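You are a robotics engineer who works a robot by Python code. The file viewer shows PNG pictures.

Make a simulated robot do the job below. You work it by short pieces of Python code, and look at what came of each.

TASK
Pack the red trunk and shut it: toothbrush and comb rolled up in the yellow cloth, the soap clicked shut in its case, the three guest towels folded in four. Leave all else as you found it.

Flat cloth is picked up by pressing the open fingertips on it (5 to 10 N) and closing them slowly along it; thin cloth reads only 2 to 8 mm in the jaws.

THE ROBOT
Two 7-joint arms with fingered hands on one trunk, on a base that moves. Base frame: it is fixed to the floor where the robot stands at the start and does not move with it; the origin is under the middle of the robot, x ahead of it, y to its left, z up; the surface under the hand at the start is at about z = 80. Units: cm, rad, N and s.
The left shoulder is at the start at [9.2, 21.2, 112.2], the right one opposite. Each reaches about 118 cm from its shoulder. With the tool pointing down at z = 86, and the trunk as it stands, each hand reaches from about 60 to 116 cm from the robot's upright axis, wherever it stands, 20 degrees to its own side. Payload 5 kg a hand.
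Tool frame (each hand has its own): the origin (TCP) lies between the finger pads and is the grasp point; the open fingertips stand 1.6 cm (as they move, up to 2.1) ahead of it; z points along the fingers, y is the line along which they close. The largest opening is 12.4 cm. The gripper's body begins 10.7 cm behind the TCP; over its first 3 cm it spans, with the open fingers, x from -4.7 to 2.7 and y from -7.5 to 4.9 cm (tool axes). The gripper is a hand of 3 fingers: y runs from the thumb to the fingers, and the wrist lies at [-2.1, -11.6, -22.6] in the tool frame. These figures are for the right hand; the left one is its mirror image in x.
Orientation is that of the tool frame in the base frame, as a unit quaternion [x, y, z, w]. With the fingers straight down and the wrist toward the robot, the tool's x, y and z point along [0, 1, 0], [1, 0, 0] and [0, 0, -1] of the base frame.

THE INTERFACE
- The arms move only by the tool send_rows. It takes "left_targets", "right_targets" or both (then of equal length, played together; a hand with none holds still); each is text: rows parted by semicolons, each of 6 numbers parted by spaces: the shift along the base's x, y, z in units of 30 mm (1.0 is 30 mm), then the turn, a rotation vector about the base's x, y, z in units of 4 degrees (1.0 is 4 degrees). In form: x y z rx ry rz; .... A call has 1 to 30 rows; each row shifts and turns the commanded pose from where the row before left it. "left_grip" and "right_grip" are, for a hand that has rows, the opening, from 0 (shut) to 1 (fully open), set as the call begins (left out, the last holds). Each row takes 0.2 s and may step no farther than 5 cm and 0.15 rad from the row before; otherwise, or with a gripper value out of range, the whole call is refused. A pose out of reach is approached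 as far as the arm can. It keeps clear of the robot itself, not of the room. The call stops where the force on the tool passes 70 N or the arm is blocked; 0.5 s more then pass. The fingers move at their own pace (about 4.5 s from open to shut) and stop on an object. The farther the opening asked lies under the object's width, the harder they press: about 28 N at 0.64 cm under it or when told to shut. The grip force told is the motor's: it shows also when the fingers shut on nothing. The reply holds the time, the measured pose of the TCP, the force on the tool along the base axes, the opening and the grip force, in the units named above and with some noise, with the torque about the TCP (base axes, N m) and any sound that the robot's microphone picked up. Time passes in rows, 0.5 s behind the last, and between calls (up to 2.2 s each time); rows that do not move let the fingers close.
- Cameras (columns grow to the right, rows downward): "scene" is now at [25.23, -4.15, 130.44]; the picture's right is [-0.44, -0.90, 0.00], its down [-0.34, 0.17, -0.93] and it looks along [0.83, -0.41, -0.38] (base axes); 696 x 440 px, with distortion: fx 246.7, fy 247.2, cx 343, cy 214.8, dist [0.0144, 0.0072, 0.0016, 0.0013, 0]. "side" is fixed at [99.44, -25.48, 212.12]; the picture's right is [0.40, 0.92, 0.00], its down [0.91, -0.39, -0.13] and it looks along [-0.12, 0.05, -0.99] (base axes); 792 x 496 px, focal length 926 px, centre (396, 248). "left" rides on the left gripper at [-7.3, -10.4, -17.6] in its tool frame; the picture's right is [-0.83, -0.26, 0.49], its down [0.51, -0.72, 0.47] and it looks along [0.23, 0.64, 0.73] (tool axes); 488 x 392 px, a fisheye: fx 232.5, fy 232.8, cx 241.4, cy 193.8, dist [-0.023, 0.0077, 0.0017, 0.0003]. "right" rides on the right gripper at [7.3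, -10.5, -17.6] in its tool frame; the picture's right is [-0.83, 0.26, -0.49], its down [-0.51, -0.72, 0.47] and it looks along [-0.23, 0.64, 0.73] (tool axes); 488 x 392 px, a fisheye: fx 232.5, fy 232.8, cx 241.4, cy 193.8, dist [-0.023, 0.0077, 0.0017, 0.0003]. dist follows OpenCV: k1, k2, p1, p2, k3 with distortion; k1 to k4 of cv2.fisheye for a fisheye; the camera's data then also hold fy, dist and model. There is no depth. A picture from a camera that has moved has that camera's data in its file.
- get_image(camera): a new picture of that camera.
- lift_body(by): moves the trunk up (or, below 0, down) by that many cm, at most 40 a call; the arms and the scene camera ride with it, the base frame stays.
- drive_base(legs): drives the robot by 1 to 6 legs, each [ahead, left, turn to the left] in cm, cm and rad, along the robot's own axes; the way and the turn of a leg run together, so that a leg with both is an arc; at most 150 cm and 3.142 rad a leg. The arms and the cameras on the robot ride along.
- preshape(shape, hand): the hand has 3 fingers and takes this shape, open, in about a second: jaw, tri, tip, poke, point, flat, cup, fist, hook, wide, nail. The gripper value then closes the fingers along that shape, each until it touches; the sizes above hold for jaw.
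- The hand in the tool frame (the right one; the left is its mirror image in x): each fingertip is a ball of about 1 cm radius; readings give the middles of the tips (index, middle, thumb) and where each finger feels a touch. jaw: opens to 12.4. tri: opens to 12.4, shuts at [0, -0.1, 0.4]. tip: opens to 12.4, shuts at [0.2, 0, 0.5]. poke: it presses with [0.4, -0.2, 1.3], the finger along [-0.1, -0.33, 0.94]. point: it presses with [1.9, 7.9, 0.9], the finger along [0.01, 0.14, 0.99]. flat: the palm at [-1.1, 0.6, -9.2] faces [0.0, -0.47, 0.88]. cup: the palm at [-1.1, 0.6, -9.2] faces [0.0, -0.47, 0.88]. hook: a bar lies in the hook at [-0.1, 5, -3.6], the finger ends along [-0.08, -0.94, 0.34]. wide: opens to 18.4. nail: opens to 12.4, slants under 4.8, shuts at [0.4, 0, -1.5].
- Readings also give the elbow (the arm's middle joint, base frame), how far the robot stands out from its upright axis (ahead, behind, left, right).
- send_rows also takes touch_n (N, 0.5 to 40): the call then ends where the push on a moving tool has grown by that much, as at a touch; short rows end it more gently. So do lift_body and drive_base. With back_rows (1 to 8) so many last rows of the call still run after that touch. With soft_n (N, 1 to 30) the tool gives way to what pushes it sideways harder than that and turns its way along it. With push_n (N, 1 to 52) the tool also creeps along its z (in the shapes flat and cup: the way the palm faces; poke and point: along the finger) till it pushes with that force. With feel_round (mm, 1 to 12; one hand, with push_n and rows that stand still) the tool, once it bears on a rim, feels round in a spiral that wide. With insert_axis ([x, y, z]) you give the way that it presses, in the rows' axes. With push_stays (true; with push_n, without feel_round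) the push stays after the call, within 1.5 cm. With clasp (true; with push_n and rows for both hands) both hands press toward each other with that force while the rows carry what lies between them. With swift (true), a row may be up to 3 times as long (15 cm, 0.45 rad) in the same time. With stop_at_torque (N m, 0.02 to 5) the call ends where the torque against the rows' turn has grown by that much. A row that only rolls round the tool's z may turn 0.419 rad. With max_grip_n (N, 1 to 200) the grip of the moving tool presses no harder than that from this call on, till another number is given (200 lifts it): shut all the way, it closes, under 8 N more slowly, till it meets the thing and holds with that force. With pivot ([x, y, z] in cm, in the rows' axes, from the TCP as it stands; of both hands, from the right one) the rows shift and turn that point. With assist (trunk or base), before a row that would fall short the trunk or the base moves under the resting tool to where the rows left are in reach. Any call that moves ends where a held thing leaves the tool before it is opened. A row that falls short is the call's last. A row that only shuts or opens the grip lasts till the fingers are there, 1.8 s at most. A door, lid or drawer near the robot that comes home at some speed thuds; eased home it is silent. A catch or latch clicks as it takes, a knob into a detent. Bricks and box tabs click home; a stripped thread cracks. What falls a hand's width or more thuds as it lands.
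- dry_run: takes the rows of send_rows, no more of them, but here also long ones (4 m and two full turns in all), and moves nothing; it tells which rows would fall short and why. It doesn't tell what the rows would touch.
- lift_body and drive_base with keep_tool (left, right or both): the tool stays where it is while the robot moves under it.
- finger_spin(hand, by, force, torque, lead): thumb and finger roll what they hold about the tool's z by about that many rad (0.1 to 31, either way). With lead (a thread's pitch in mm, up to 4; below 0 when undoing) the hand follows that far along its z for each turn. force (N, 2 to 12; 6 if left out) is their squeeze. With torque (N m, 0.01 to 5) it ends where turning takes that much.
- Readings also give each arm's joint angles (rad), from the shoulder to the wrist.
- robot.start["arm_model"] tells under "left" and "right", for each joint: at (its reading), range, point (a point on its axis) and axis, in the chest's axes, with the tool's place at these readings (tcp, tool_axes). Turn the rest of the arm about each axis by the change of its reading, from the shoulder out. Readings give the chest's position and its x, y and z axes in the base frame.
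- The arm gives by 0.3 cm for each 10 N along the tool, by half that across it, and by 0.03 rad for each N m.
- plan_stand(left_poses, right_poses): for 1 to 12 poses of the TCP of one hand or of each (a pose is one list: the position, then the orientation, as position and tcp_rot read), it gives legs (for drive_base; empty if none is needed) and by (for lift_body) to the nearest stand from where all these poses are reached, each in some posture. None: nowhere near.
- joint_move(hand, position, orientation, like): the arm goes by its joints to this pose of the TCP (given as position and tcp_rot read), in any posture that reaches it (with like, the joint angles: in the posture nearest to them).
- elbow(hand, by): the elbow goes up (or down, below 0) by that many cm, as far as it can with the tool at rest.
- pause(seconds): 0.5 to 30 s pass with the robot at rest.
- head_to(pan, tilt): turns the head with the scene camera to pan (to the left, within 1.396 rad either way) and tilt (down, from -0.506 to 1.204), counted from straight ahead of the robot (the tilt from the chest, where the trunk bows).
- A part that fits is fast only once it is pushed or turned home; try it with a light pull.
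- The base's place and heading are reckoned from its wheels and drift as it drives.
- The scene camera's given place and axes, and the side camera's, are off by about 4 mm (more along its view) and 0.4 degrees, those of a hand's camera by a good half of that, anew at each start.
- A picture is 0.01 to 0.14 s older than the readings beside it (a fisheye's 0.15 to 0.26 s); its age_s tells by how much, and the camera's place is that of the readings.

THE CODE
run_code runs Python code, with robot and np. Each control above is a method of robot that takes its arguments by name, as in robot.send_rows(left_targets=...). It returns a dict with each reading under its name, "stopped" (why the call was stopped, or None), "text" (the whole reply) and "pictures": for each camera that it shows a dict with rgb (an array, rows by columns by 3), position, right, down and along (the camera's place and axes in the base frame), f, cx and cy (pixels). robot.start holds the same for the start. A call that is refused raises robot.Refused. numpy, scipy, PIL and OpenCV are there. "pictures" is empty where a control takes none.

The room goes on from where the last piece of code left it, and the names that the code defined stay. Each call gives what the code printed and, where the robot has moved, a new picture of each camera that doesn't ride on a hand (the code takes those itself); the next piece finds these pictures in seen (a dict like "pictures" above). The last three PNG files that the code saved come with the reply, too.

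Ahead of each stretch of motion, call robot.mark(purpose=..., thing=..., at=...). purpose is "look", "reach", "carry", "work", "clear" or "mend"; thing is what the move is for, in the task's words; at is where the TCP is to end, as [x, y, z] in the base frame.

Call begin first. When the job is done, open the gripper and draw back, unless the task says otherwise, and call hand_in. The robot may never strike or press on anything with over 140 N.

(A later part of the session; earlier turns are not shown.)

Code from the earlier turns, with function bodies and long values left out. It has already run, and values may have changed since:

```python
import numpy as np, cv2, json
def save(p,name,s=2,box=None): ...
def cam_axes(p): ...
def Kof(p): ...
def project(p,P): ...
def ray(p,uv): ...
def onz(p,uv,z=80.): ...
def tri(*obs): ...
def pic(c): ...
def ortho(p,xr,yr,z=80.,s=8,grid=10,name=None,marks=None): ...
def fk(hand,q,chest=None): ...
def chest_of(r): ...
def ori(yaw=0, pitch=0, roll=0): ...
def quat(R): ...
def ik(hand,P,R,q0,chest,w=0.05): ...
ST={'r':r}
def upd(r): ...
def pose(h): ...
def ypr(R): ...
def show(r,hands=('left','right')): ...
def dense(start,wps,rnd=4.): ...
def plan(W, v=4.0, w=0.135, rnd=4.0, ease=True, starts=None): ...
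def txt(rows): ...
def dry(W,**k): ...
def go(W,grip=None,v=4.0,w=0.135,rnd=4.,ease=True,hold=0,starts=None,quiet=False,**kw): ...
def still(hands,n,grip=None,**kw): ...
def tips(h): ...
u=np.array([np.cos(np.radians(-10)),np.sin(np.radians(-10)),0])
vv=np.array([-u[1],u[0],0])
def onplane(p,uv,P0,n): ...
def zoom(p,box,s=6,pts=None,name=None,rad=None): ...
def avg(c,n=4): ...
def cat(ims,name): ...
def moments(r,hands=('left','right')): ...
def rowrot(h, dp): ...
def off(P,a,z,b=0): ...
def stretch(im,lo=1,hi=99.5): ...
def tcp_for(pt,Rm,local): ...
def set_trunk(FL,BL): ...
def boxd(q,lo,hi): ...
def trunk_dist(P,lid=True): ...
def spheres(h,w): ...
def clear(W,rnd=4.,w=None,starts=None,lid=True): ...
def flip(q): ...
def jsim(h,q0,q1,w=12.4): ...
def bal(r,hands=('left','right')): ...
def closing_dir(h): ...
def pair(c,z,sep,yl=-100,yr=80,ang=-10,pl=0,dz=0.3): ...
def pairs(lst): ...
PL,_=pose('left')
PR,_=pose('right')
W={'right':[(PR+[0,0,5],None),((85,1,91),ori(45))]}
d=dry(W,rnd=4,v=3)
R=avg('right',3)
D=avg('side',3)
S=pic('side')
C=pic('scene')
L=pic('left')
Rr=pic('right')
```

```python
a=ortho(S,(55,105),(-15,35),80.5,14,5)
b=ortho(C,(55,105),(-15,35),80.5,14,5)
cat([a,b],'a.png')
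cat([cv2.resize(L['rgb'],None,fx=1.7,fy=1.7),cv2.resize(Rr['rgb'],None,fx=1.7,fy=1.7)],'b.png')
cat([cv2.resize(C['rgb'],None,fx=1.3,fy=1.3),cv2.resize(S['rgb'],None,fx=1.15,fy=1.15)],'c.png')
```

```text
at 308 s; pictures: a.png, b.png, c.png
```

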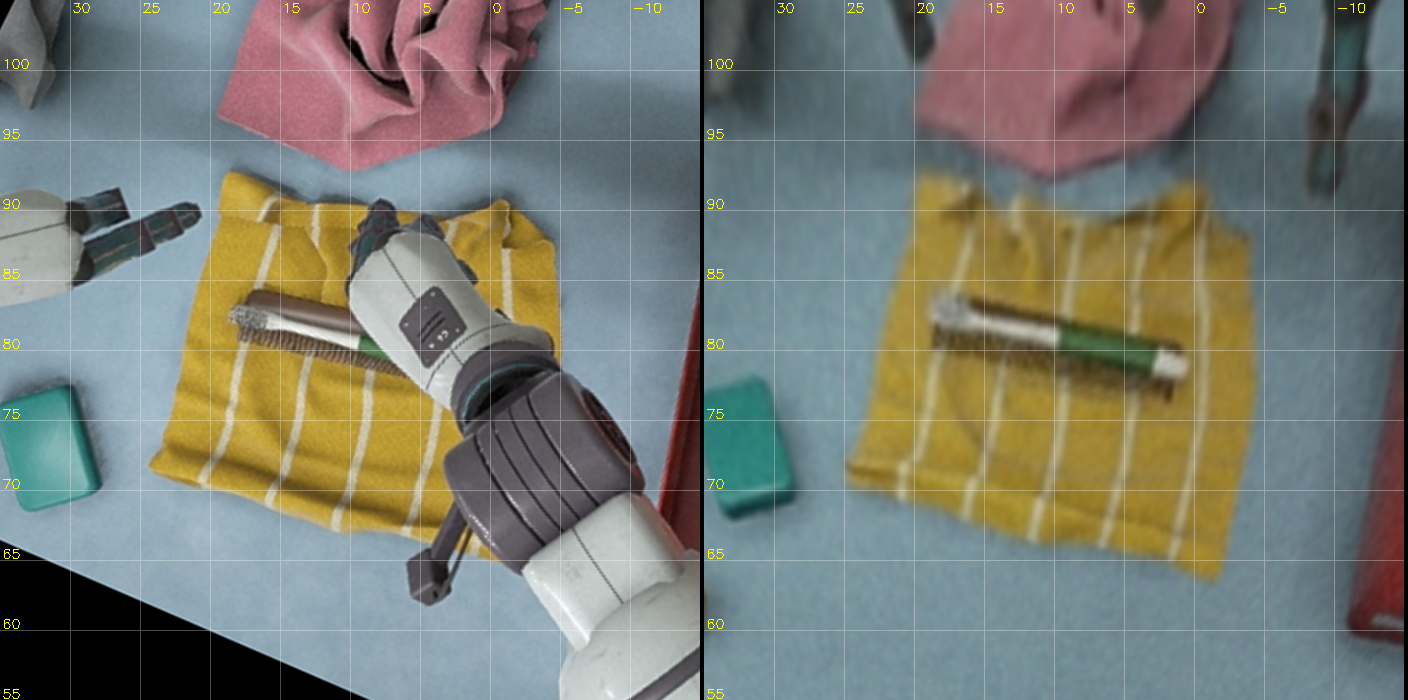

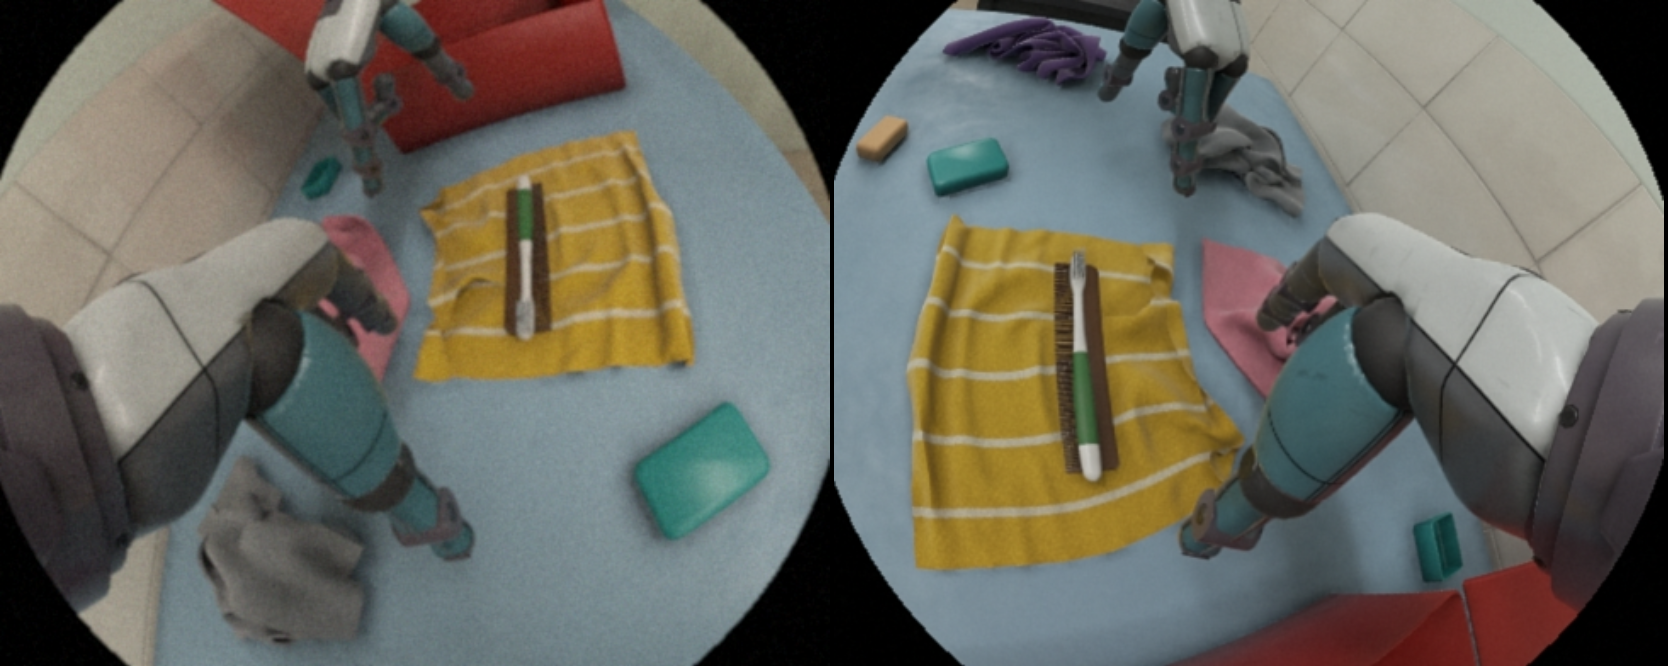

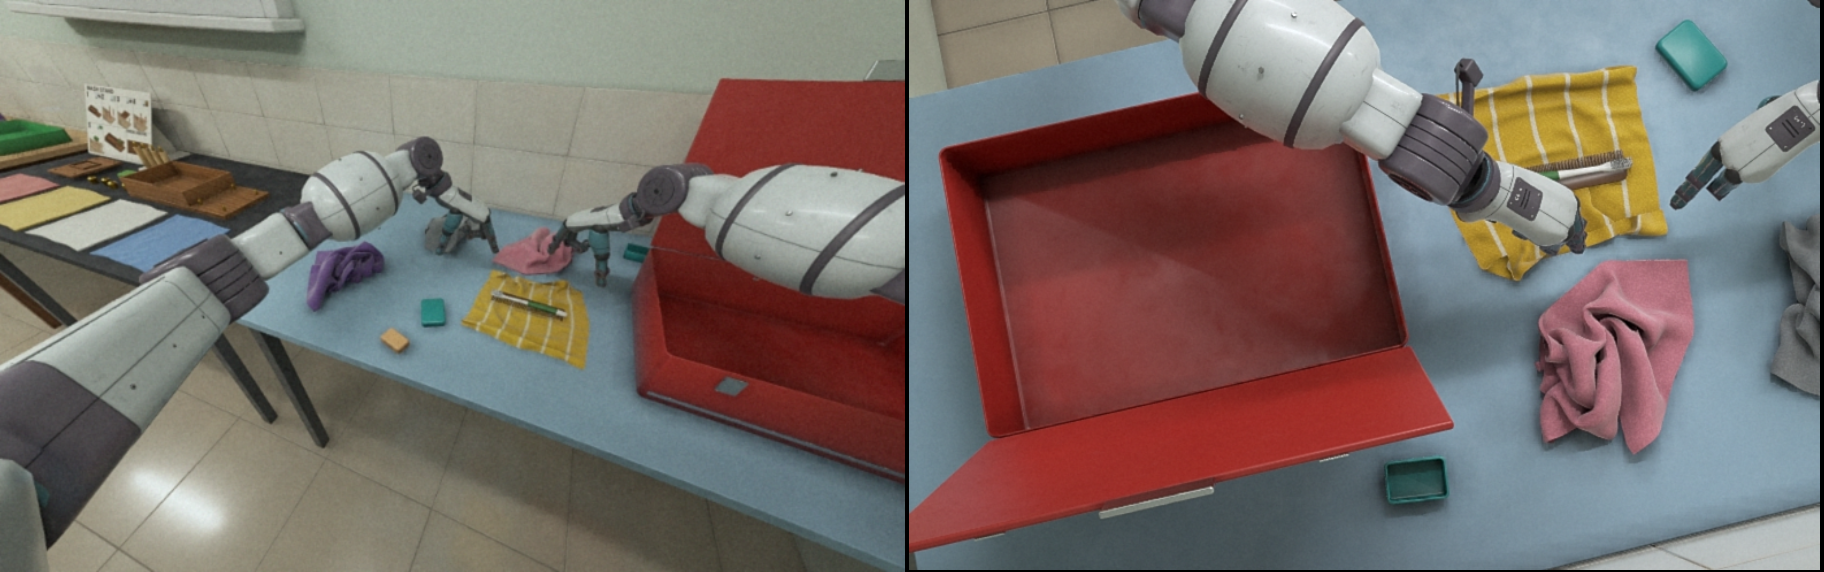

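```python
def T(a,b,z): return u*a+vv*b+np.array([0,0,z])
def ab(P): P=np.array(P,float); return np.round([P[:2]@u[:2],P[:2]@vv[:2]],1)
def lat(h,a,b,z,lean=0,yaw=None,pitch=0):
    return (T(a,b,z+(0.3 if h=='right' else 0)), ori((-100 if h=='left' else 80) if yaw is None else yaw,pitch,lean if h=='left' else -lean))
print(ab(pose('left')[0]),ab(pose('right')[0]))
W={'left':[lat('left',85.8,31.7,85.5,-8),lat('left',85.8,31.7,83.2,-8)],'right':[lat('right',85.8,15.2,85.5,-8),lat('right',85.8,15.2,83.2,-8)]}
print(clear(W),clear(W,w=3.2))
arc=[(85.8,81.5,-8),(84.6,84,0),(82,85.9,12),(79,86.2,26),(76.2,84.8,38),(74.6,82.6,45)]
W2={'left':W['left']+[lat('left',a,32.7,z,l) for a,z,l in arc],'right':W['right']+[lat('right',a,16,z,l) for a,z,l in arc]}
print(clear(W2,w=3.2)); dry(W2,v=3)
```

```text
[82.1 40.8] [83.5 15.8]
{'left': (4.1, 9, 2.0), 'right': (2.4, 13, 1.96)} {'left': (4.1, 9, 2.0), 'right': (2.4, 13, 1.96)}
{'left': (2.9, 9, 2.96), 'right': (2.5, 13, 2.68)}
15 rows: every row is in reach
left fingertips at the last pose, as now bent (base frame): [[78.1, 12.3, 82.4], [76.1, 20.2, 87.5], [80.6, 26.4, 82.4]]
right fingertips at the last pose, as now bent (base frame): [[77.6, 9.7, 82.6], [73.1, 3.0, 87.8], [75.1, -4.3, 82.8]]
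at 310 s; pictures: scene, side
```

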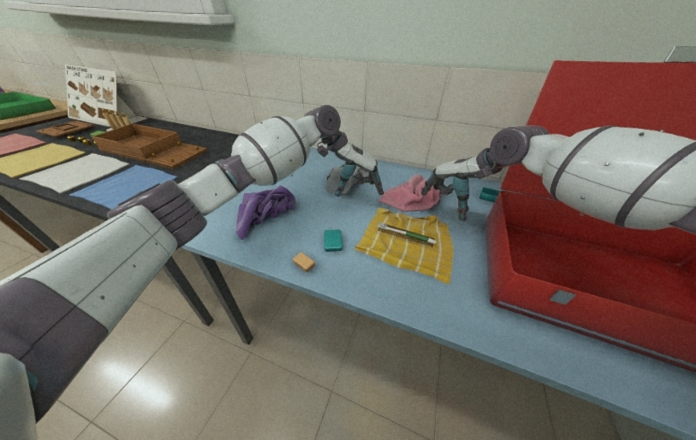

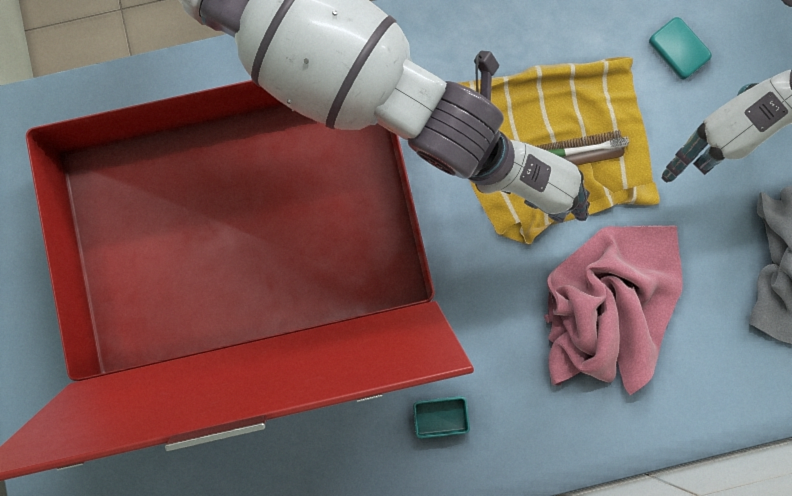

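```python
robot.mark(purpose='reach',thing='yellow cloth',at=list(T(85.8,31.7,81.5)))
W={'left':[lat('left',85.8,32.2,85.5,-8),lat('left',85.8,31.7,83.4,-8)],'right':[lat('right',85.8,15.0,85.5,-8),lat('right',85.8,15.2,83.4,-8)]}
r=go(W,grip={'left':3.4,'right':3.4},v=0.9,w=0.06,hold=1)
M0={h:np.array(r[h+'_moment']) for h in ('left','right')}
L=pic('left'); Rr=pic('right'); C=pic('scene'); S=pic('side')
print(tips('left'),tips('right'))
def below(h): 
    t=np.array(tips(h))[[0,2]].copy(); t[:,2]=80.4; return t
cat([zoom(L,(130,130,360,340),3,below('left')),zoom(Rr,(130,130,360,340),3,below('right'))],'b.png')
ortho(C,(55,105),(-15,35),80.5,14,5,name='a.png',marks=np.r_[below('left'),below('right')]);
```

```text
t 314.1 stopped: None
  left [90.03, 16.31, 83.38] ypr [-100.1    0.1   -8. ] F [-0.3, 0.2, 0.3] w 3.39 gf 0.1 elb [54.61, 38.2, 108.9]
  right [87.11, 0.02, 83.64] ypr [80.  -0.2  8.5] F [0.5, 0.0, 0.0] w 3.51 gf 0.0 elb [46.9, -17.9, 111.1]
  > left joints allow a turn about the tool's z of: [0.0, -3.316]
  > right joints allow a turn about the tool's z of: [3.142, -0.175]
[[89.382 13.712 82.887]
 [92.163 16.38  88.931]
 [90.464 19.127 82.969]] [[87.296  2.555 83.267]
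 [89.18  -0.796 89.089]
 [86.545 -2.695 83.145]]
at 314 s; pictures: scene, side, b.png, a.png
```

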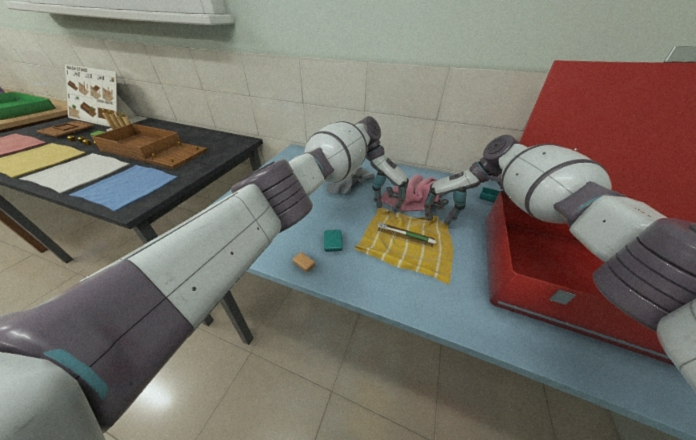

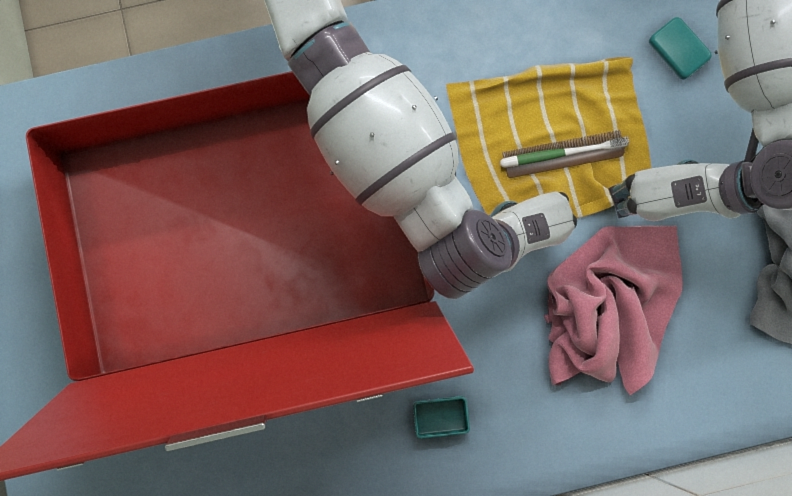

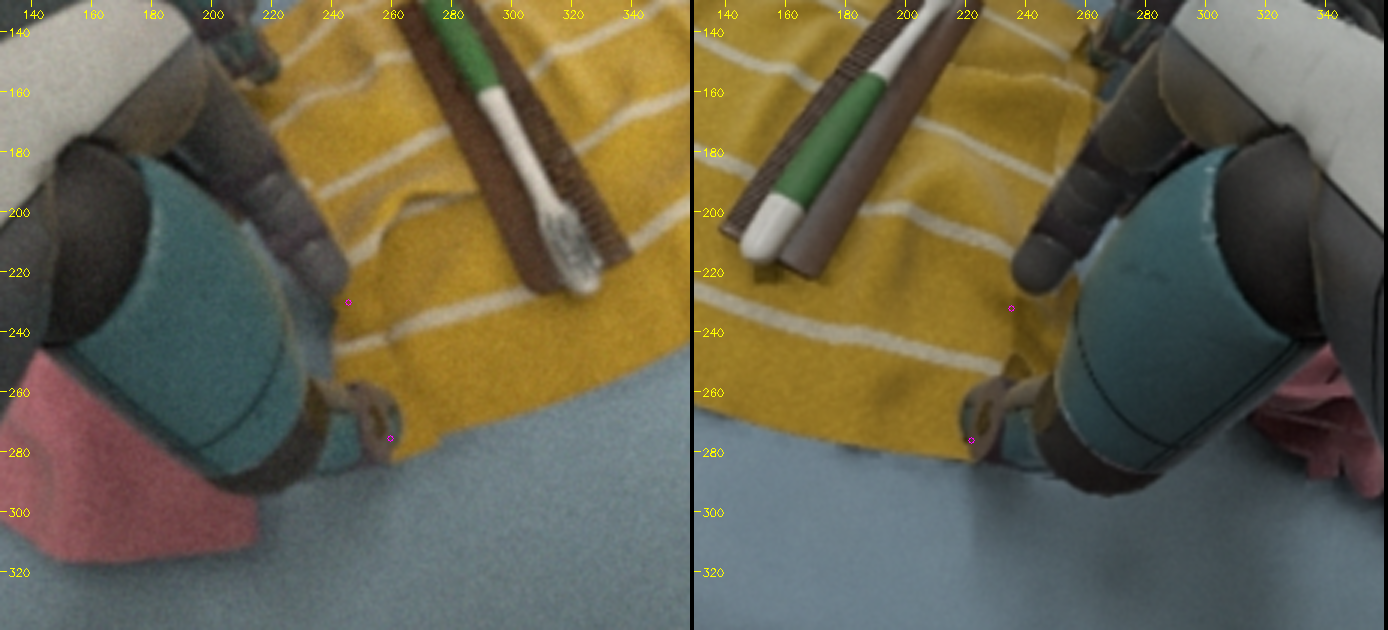

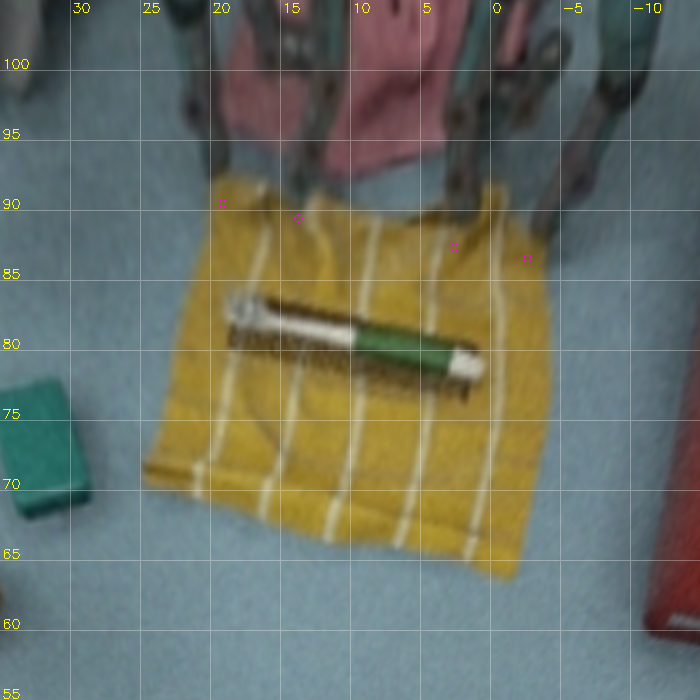

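```python
W={'left':[lat('left',85.2,31.5,81.9,-8)],'right':[lat('right',85.7,15.5,81.9,-8)]}
r=go(W,v=0.9,quiet=True)
r=still(('left','right'),6,push_n=7); bal(r)
rl=np.zeros((12,6)); rr=np.zeros((12,6)); rr[:6,:3]=vv*1.0/6/3
r=show(robot.send_rows(left_targets=txt(rl),right_targets=txt(rr),left_grip=0,right_grip=0,push_n=7,max_grip_n=7.5))
r=still(('left','right'),3,grip={'left':0,'right':0},max_grip_n=20)
L=pic('left'); Rr=pic('right')
cat([zoom(L,(130,130,360,340),3),zoom(Rr,(130,130,360,340),3)],'b.png')
```

```text
t 316.4 stopped: None
  left [89.19, 16.22, 81.5] ypr [-100.     0.    -7.9] F [0.1, 0.5, 6.7] w 3.39 gf 0.1 elb [54.09, 39.11, 107.29]
  right [86.95, 0.46, 81.84] ypr [80.   0.2  7.8] F [1.2, -0.6, 8.1] w 3.25 gf 0.2 elb [46.8, -17.72, 110.4]
  > left_mean force: [0.04, 0.07, 3.86]
  > right_mean force: [0.9, -0.23, 3.98]
  > left joints allow a turn about the tool's z of: [0.0, -3.316]
  > right joints allow a turn about the tool's z of: [3.142, -0.175]
  load at tool y: {'left': np.float64(-4.0), 'right': np.float64(4.4)}
t 319.4 stopped: None
  left [89.16, 16.2, 81.51] ypr [-100.     0.1   -7.9] F [0.7, 0.3, 6.2] w 0.0 gf 7.5 elb [54.09, 39.19, 107.2]
  right [87.11, 1.37, 81.82] ypr [79.9 -0.3  7.8] F [-0.7, -1.3, 7.5] w 0.0 gf 7.0 elb [47.0, -17.0, 110.4]
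  > left_mean force: [-0.6, 0.08, 7.02]
  > right_mean force: [0.31, -1.29, 6.78]
  > right_touch: [-, -, [-0.79, -1.7, 1.48]]
  > left joints allow a turn about the tool's z of: [0.0, -3.316]
  > right joints allow a turn about the tool's z of: [3.142, -0.175]
t 320.6 stopped: None
  left [89.14, 16.2, 81.51] ypr [-100.1    0.1   -8. ] F [-1.3, 0.4, 6.5] w 0.0 gf 19.9 elb [54.09, 39.19, 107.2]
  right [87.12, 1.43, 81.83] ypr [79.9 -0.2  7.8] F [0.0, 0.1, 6.4] w 0.0 gf 19.7 elb [47.0, -17.0, 110.4]
  > left_mean force: [0.48, 0.3, 6.1]
  > right_mean force: [-0.38, -0.4, 7.15]
  > left joints allow a turn about the tool's z of: [0.0, -3.316]
  > right joints allow a turn about the tool's z of: [3.142, -0.175]
at 321 s; pictures: scene, side, b.png
```

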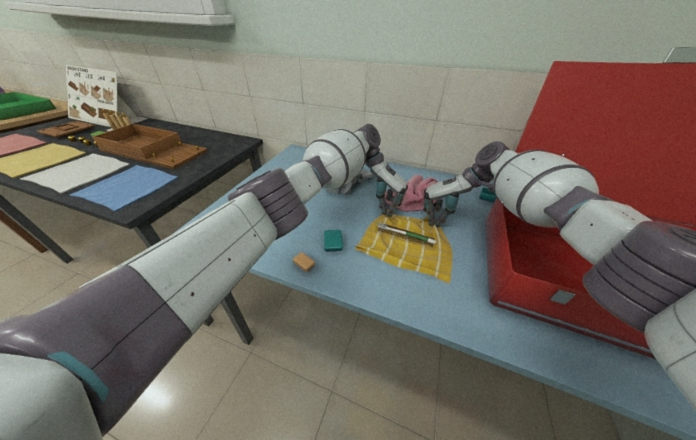

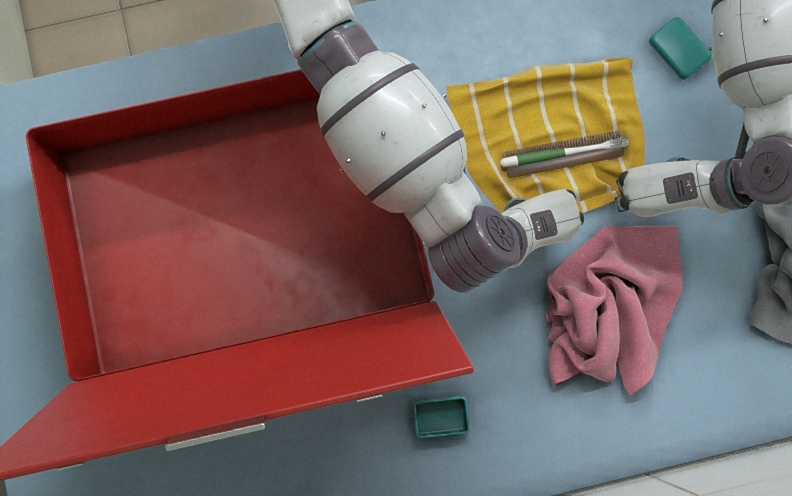

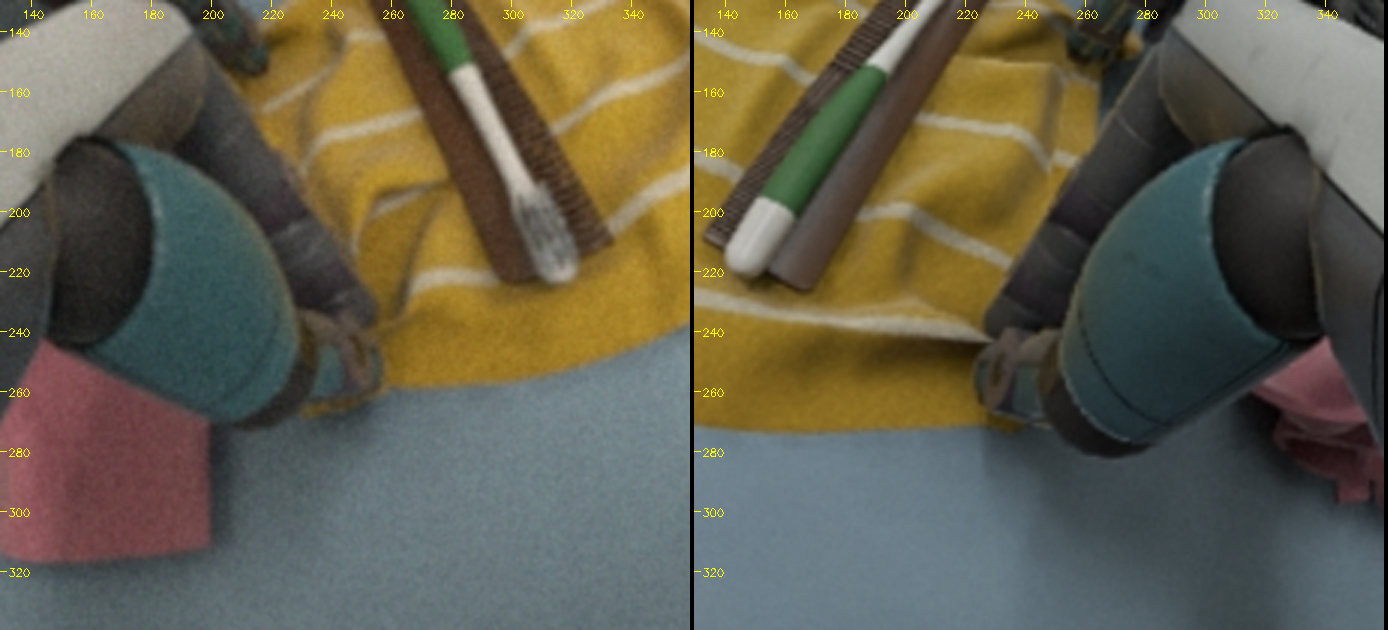

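```python
robot.mark(purpose='work',thing='yellow cloth',at=list(T(74.8,33,82.8)))
arcL=[(84.4,31.9,84.0,0),(82,32.4,85.8,12),(79,32.8,86.2,26)]
arcR=[(84.8,16.5,84.2,0),(82.2,16.6,86.1,12),(79,16.7,86.5,26)]
W={'left':[lat('left',*p) for p in arcL],'right':[lat('right',*p) for p in arcR]}
r=go(W,v=1.2,w=0.09,rnd=1.5)
L=pic('left'); Rr=pic('right'); C=pic('scene'); S=pic('side')
cat([zoom(L,(130,130,400,360),2.6),zoom(Rr,(90,130,360,360),2.6)],'b.png')
```

```text
t 323.1 stopped: None
  left [83.53, 18.66, 85.8] ypr [-99.7  -0.2  26.1] F [-0.3, -0.7, -0.1] w 0.0 gf 20.1 elb [45.01, 60.5, 99.8]
  right [80.68, 2.69, 86.34] ypr [ 80.1   0.3 -25.7] F [1.0, 1.7, 0.2] w 0.0 gf 19.8 elb [37.08, -35.59, 112.7]
  > left joints allow a turn about the tool's z of: [2.443, -3.84]
  > right joints allow a turn about the tool's z of: [3.491, -2.793]
at 323 s; pictures: scene, side, b.png
```

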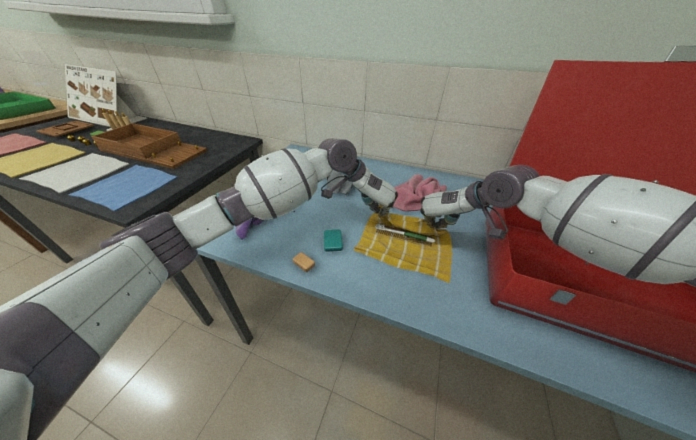

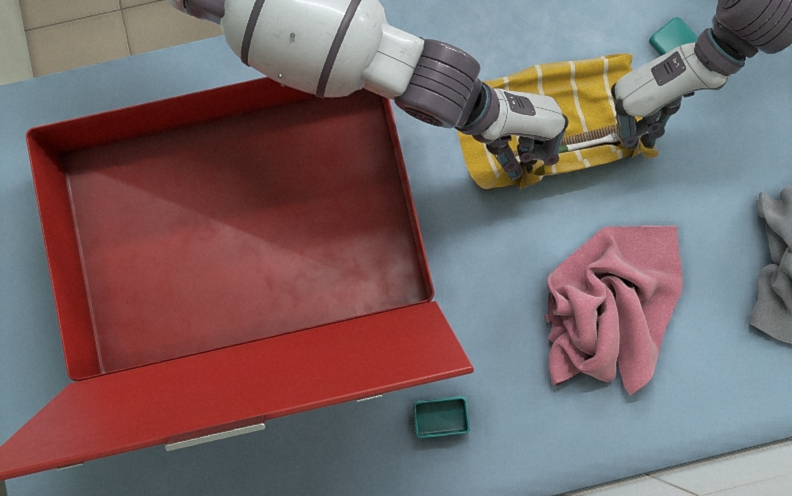

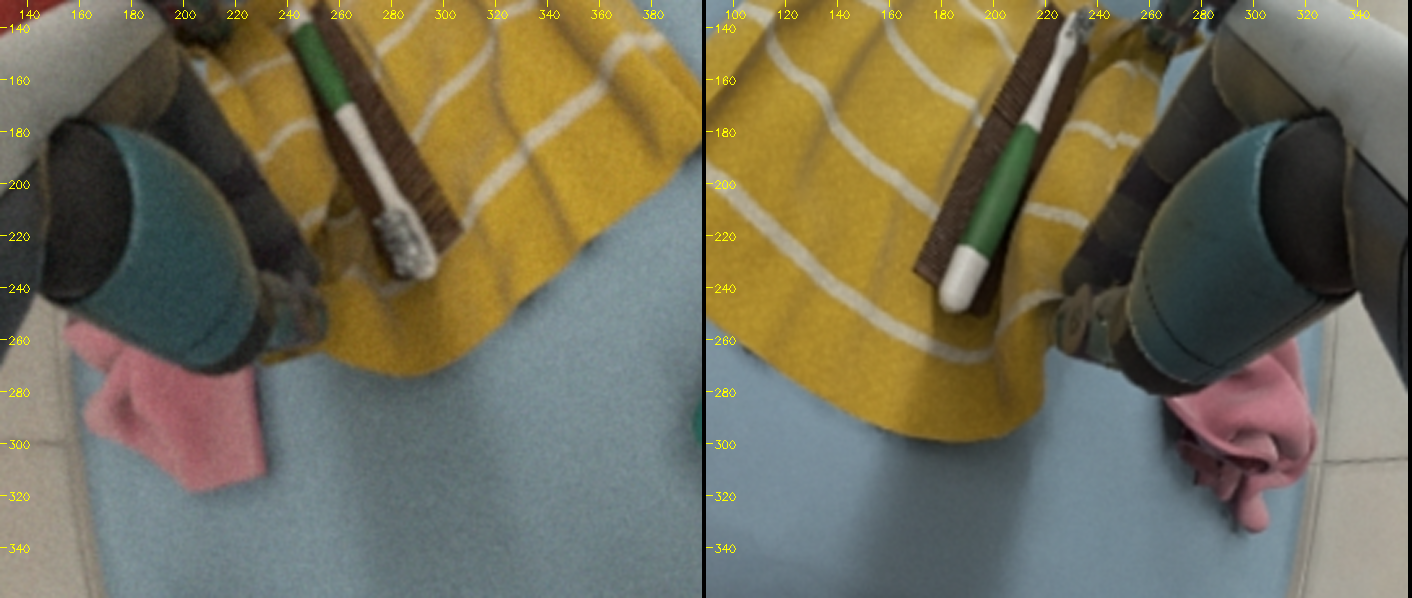

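```python
print(ab(pose('left')[0]),ab(pose('right')[0]))
arcL=[(75.8,33.0,85.0,40),(74.0,33.0,82.6,50)]
arcR=[(75.5,16.7,85.2,40),(73.6,16.7,82.6,50)]
W={'left':[lat('left',*p) for p in arcL],'right':[lat('right',*p) for p in arcR]}
print(clear(W,rnd=1.5))
robot_=dry(W,v=1.2,w=0.09,rnd=1.5)
CH=chest_of(ST['r']); print(ST['r']['left_joint_angles'] if 'left_joint_angles' in ST['r'] else [k for k in ST['r']])
```

```text
[79.  32.9] [79.  16.7]
{'left': (2.8, 9, 2.0), 'right': (2.7, 13, 2.0)}
8 rows: every row is in reach
left fingertips at the last pose, as now bent (base frame): [[78.7, 18.6, 82.0], [74.2, 20.8, 88.1], [79.2, 20.5, 82.4]]
right fingertips at the last pose, as now bent (base frame): [[75.6, 3.9, 82.2], [70.8, 4.2, 88.3], [75.5, 2.2, 82.6]]
['stopped', 'text', 'time', 'left_position', 'left_tcp_rot', 'left_wrist_force', 'left_moment', 'left_gripper_width', 'left_gripper_force', 'left_shape', 'left_fingertips', 'left_joint angles', 'left_elbow', 'right_position', 'right_tcp_rot', 'right_wrist_force', 'right_moment', 'right_gripper_width', 'right_gripper_force', 'right_shape', 'right_fingertips', 'right_joint angles', 'right_elbow', "left joints allow a turn about the tool's z of", "right joints allow a turn about the tool's z of", 'trunk travel left (down, up)', 'robot x, y, heading', 'stands out', 'chest position', 'chest axes', 'head pan, tilt', 'pictures']
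at 323 s; pictures: scene, side
```

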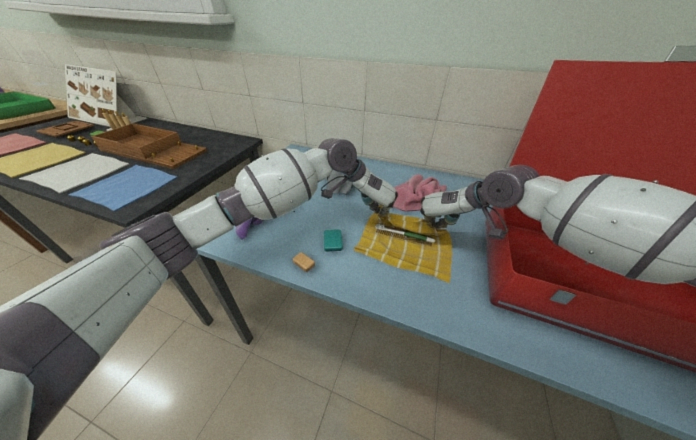

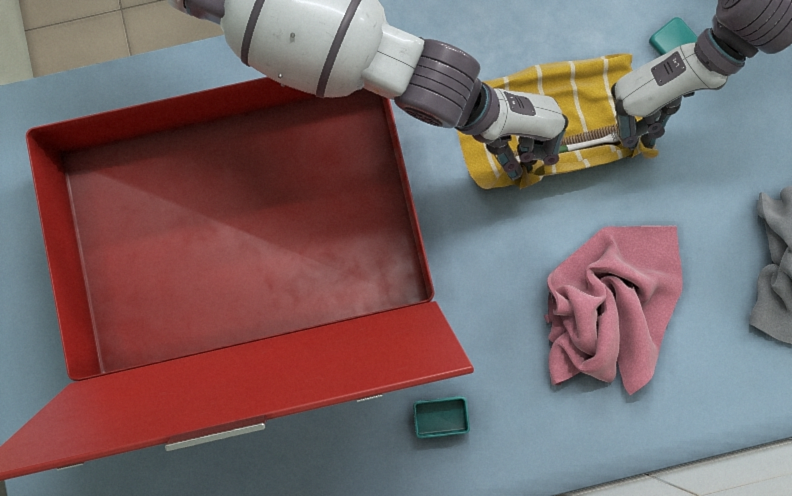

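```python
r=go(W,v=1.2,w=0.09,rnd=1.5,touch_n=8)
L=pic('left'); Rr=pic('right'); C=pic('scene'); S=pic('side')
cat([zoom(L,(130,130,400,360),2.6),zoom(Rr,(90,130,360,360),2.6)],'b.png')
cat([ortho(S,(55,105),(-15,35),81.5,14,5),zoom(C,(340,190,480,290),6)],'a.png')
```

```text
t 326.6 stopped: stopped in row 8 (left hand): the force on the tool changed by as much as was asked; the commanded pose now lies on the row's line, as far along as the tool got
  left [79.18, 19.6, 83.28] ypr [-99.9   0.5  48.5] F [-0.2, -0.6, 0.4] w 0.0 gf 19.9 elb [37.01, 67.11, 95.79]
  right [75.88, 3.65, 83.45] ypr [ 79.9  -0.3 -48.6] F [0.6, 2.6, 1.2] w 0.0 gf 19.9 elb [31.19, -39.17, 106.3]
  > left joints allow a turn about the tool's z of: [3.665, -1.92]
  > right joints allow a turn about the tool's z of: [4.363, -3.84]
  > stopped in row 8 (left hand): the force on the tool changed by as much as was asked; the commanded pose now lies on the row's line, as far along as the tool got
at 327 s; pictures: scene, side, b.png, a.png
```

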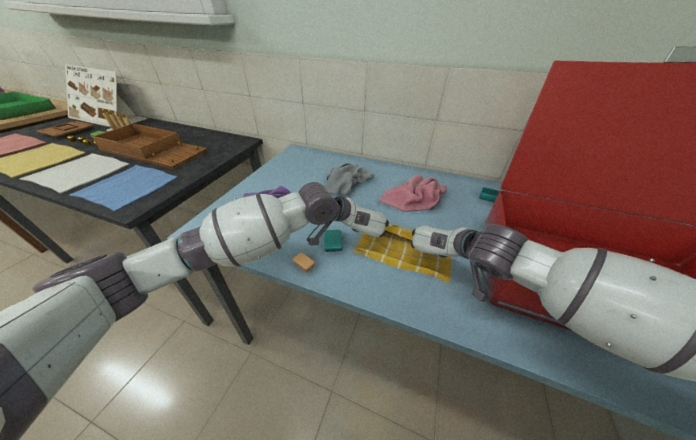

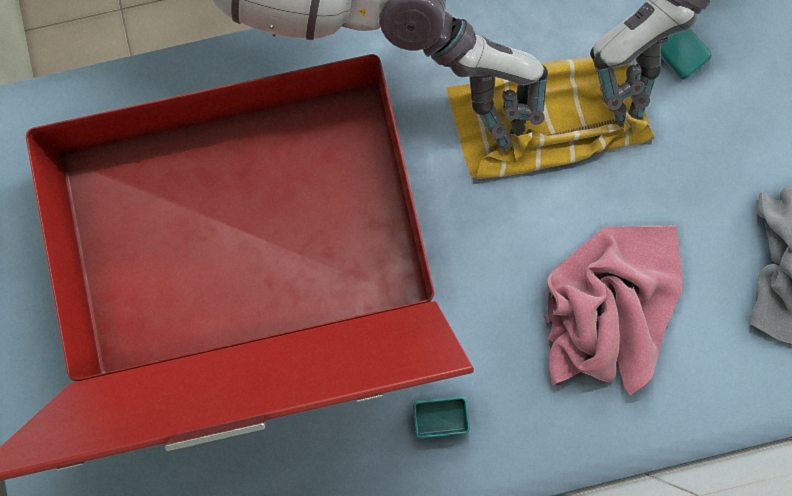

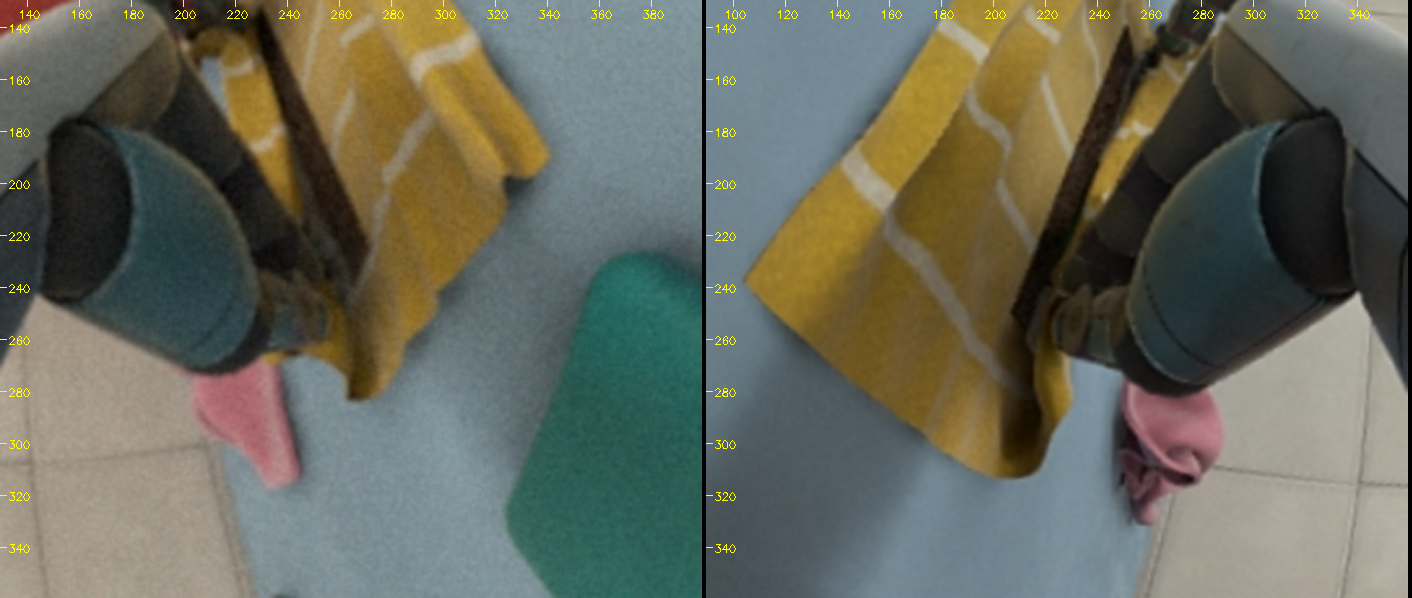

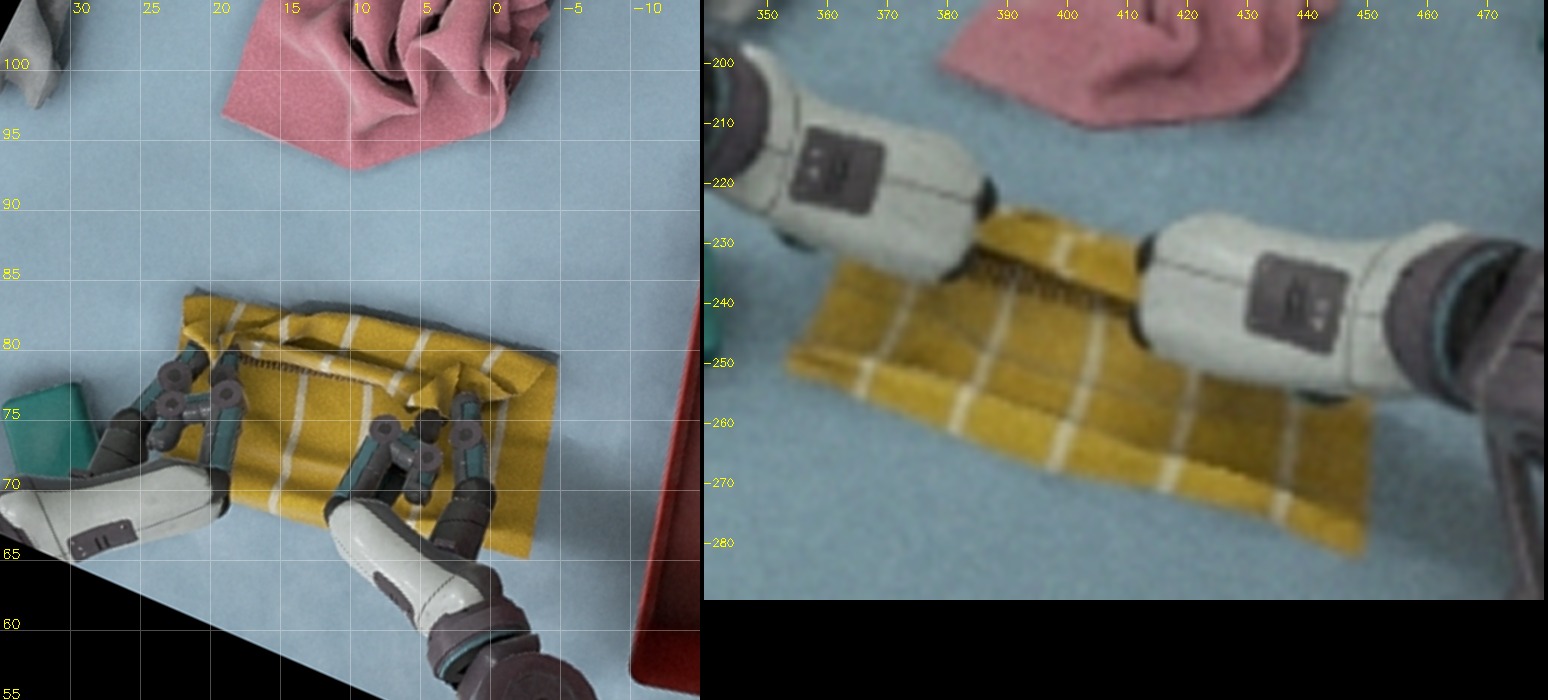

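```python
print(ab(pose('left')[0]),ab(pose('right')[0]))
W={'left':[lat('left',73.8,33.0,83.0,50),lat('left',73.3,33.0,82.2,50)],'right':[lat('right',73.2,16.7,82.8,50),lat('right',72.8,16.7,81.9,50)]}
r=go(W,v=0.5,w=0.09,rnd=0.5,touch_n=6)
L=pic('left'); Rr=pic('right'); C=pic('scene'); S=pic('side')
cat([zoom(L,(130,130,400,360),2.6),zoom(Rr,(90,130,360,360),2.6)],'b.png')
cat([ortho(S,(60,90),(-10,30),81.5,20,5),zoom(C,(340,190,480,290),6)],'a.png')
```

```text
[74.6 33.1] [74.1 16.8]
t 329.1 stopped: None
  left [77.89, 19.74, 82.15] ypr [-100.1   -0.1   50. ] F [0.0, -0.7, 0.5] w 0.0 gf 9.3 elb [35.8, 67.79, 95.22]
  right [74.62, 3.74, 82.19] ypr [ 79.9   0.4 -50.3] F [0.9, 3.5, 1.0] w 0.0 gf 19.9 elb [29.8, -39.5, 104.4]
  > left joints allow a turn about the tool's z of: [3.665, -1.92]
  > right joints allow a turn about the tool's z of: [4.363, -3.84]
at 329 s; pictures: scene, side, b.png, a.png
```

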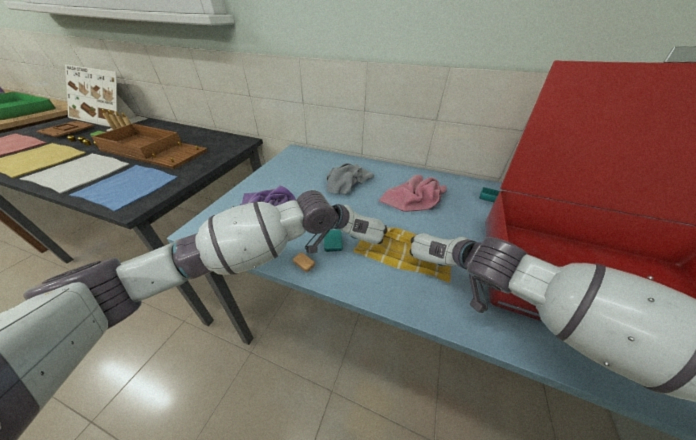

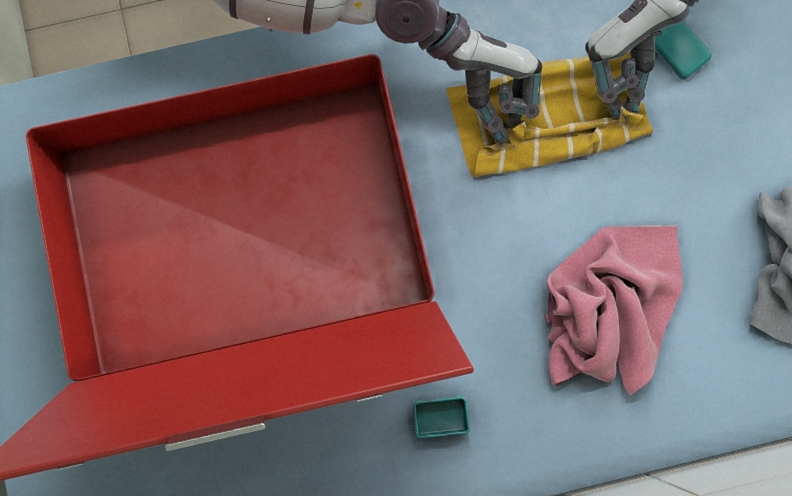

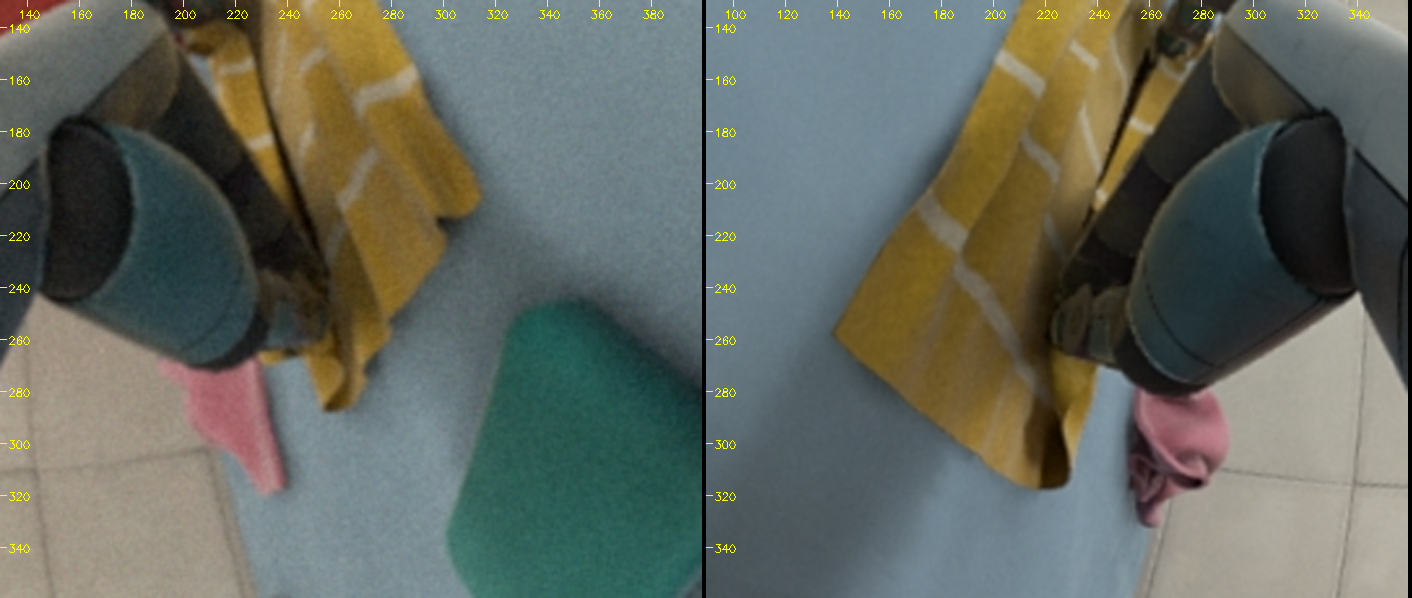

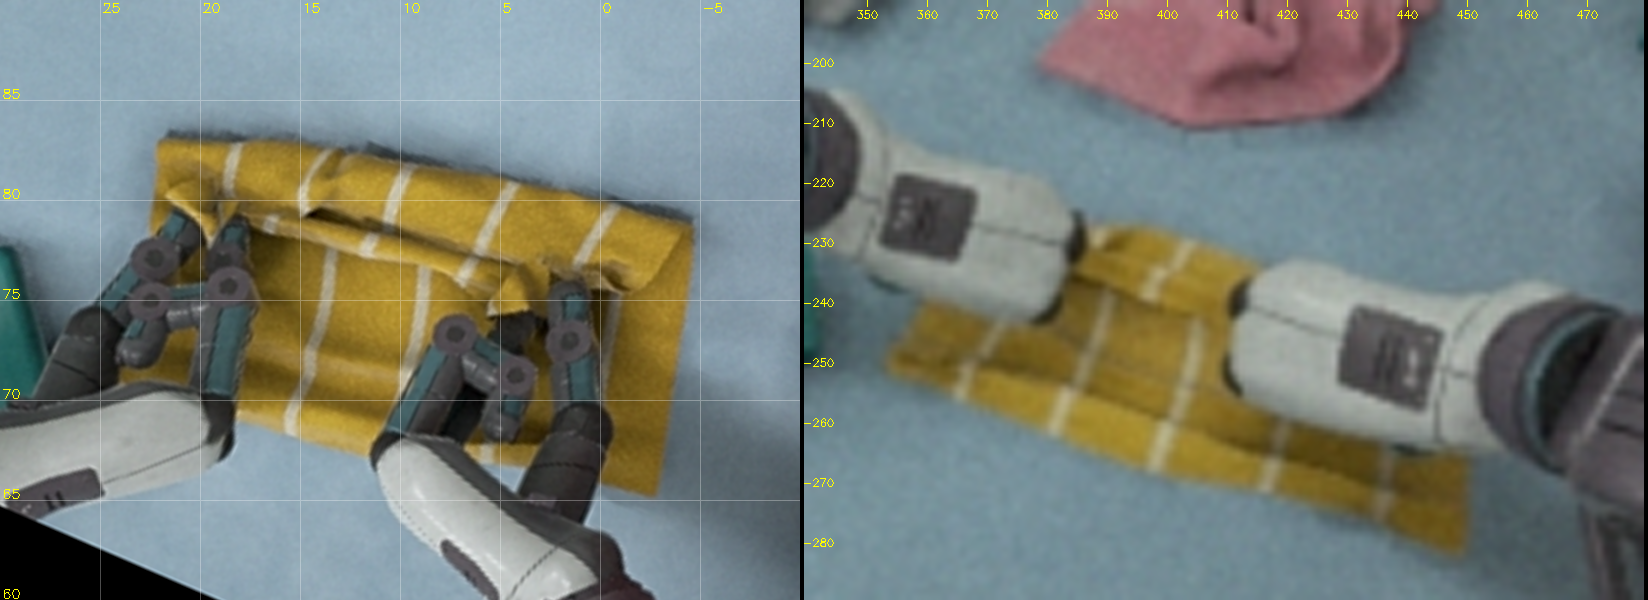

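```python
robot.mark(purpose='clear',thing='yellow cloth',at=list(T(70,33,86)))
r=still(('left','right'),4,grip={'left':3.0,'right':3.0})
robot.mark(purpose='reach',thing='yellow cloth',at=list(T(65.8,32.4,85)))
W={'left':[lat('left',70.3,33.0,85.4,45),lat('left',65.5,32.4,85.6,22)],'right':[lat('right',69.8,16.5,85.2,45),lat('right',64.0,13.5,85.6,22)]}
print(clear(W,rnd=2,w=3.4))
r=go(W,v=1.6,w=0.09,rnd=2)
L=pic('left'); Rr=pic('right'); C=pic('scene'); S=pic('side')
cat([zoom(L,(110,110,400,360),2.6),zoom(Rr,(90,110,380,360),2.6)],'b.png')
cat([ortho(S,(60,90),(-10,30),81.5,20,5),zoom(C,(340,190,480,290),6)],'a.png')
```

```text
t 331.5 stopped: None
  left [77.9, 19.75, 82.15] ypr [-100.1   -0.1   50. ] F [-0.1, -0.3, 0.2] w 3.19 gf 0.1 elb [35.79, 67.79, 95.29]
  right [74.63, 3.73, 82.19] ypr [ 79.9   0.4 -50.3] F [0.8, 3.3, 0.9] w 2.58 gf 0.0 elb [29.8, -39.5, 104.4]
  > left_mean force: [-0.04, -0.44, 0.27]
  > right_mean force: [0.83, 3.32, 0.87]
  > left joints allow a turn about the tool's z of: [3.665, -1.92]
  > right joints allow a turn about the tool's z of: [4.363, -3.84]
{'left': (2.3, 9, 0.0), 'right': (2.3, 13, 0.0)}
t 333.9 stopped: None
  left [70.09, 20.52, 85.63] ypr [-100.2   -0.1   22.2] F [-0.5, -0.5, 0.1] w 3.19 gf 0.0 elb [39.09, 67.5, 99.12]
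  right [65.27, 2.22, 85.99] ypr [ 80.2  -0.3 -22.2] F [0.2, 1.9, 0.2] w 2.78 gf 0.1 elb [29.5, -42.41, 112.99]
  > left joints allow a turn about the tool's z of: [3.142, -3.491]
  > right joints allow a turn about the tool's z of: [2.269, -3.316]
at 334 s; pictures: scene, side, b.png, a.png
```

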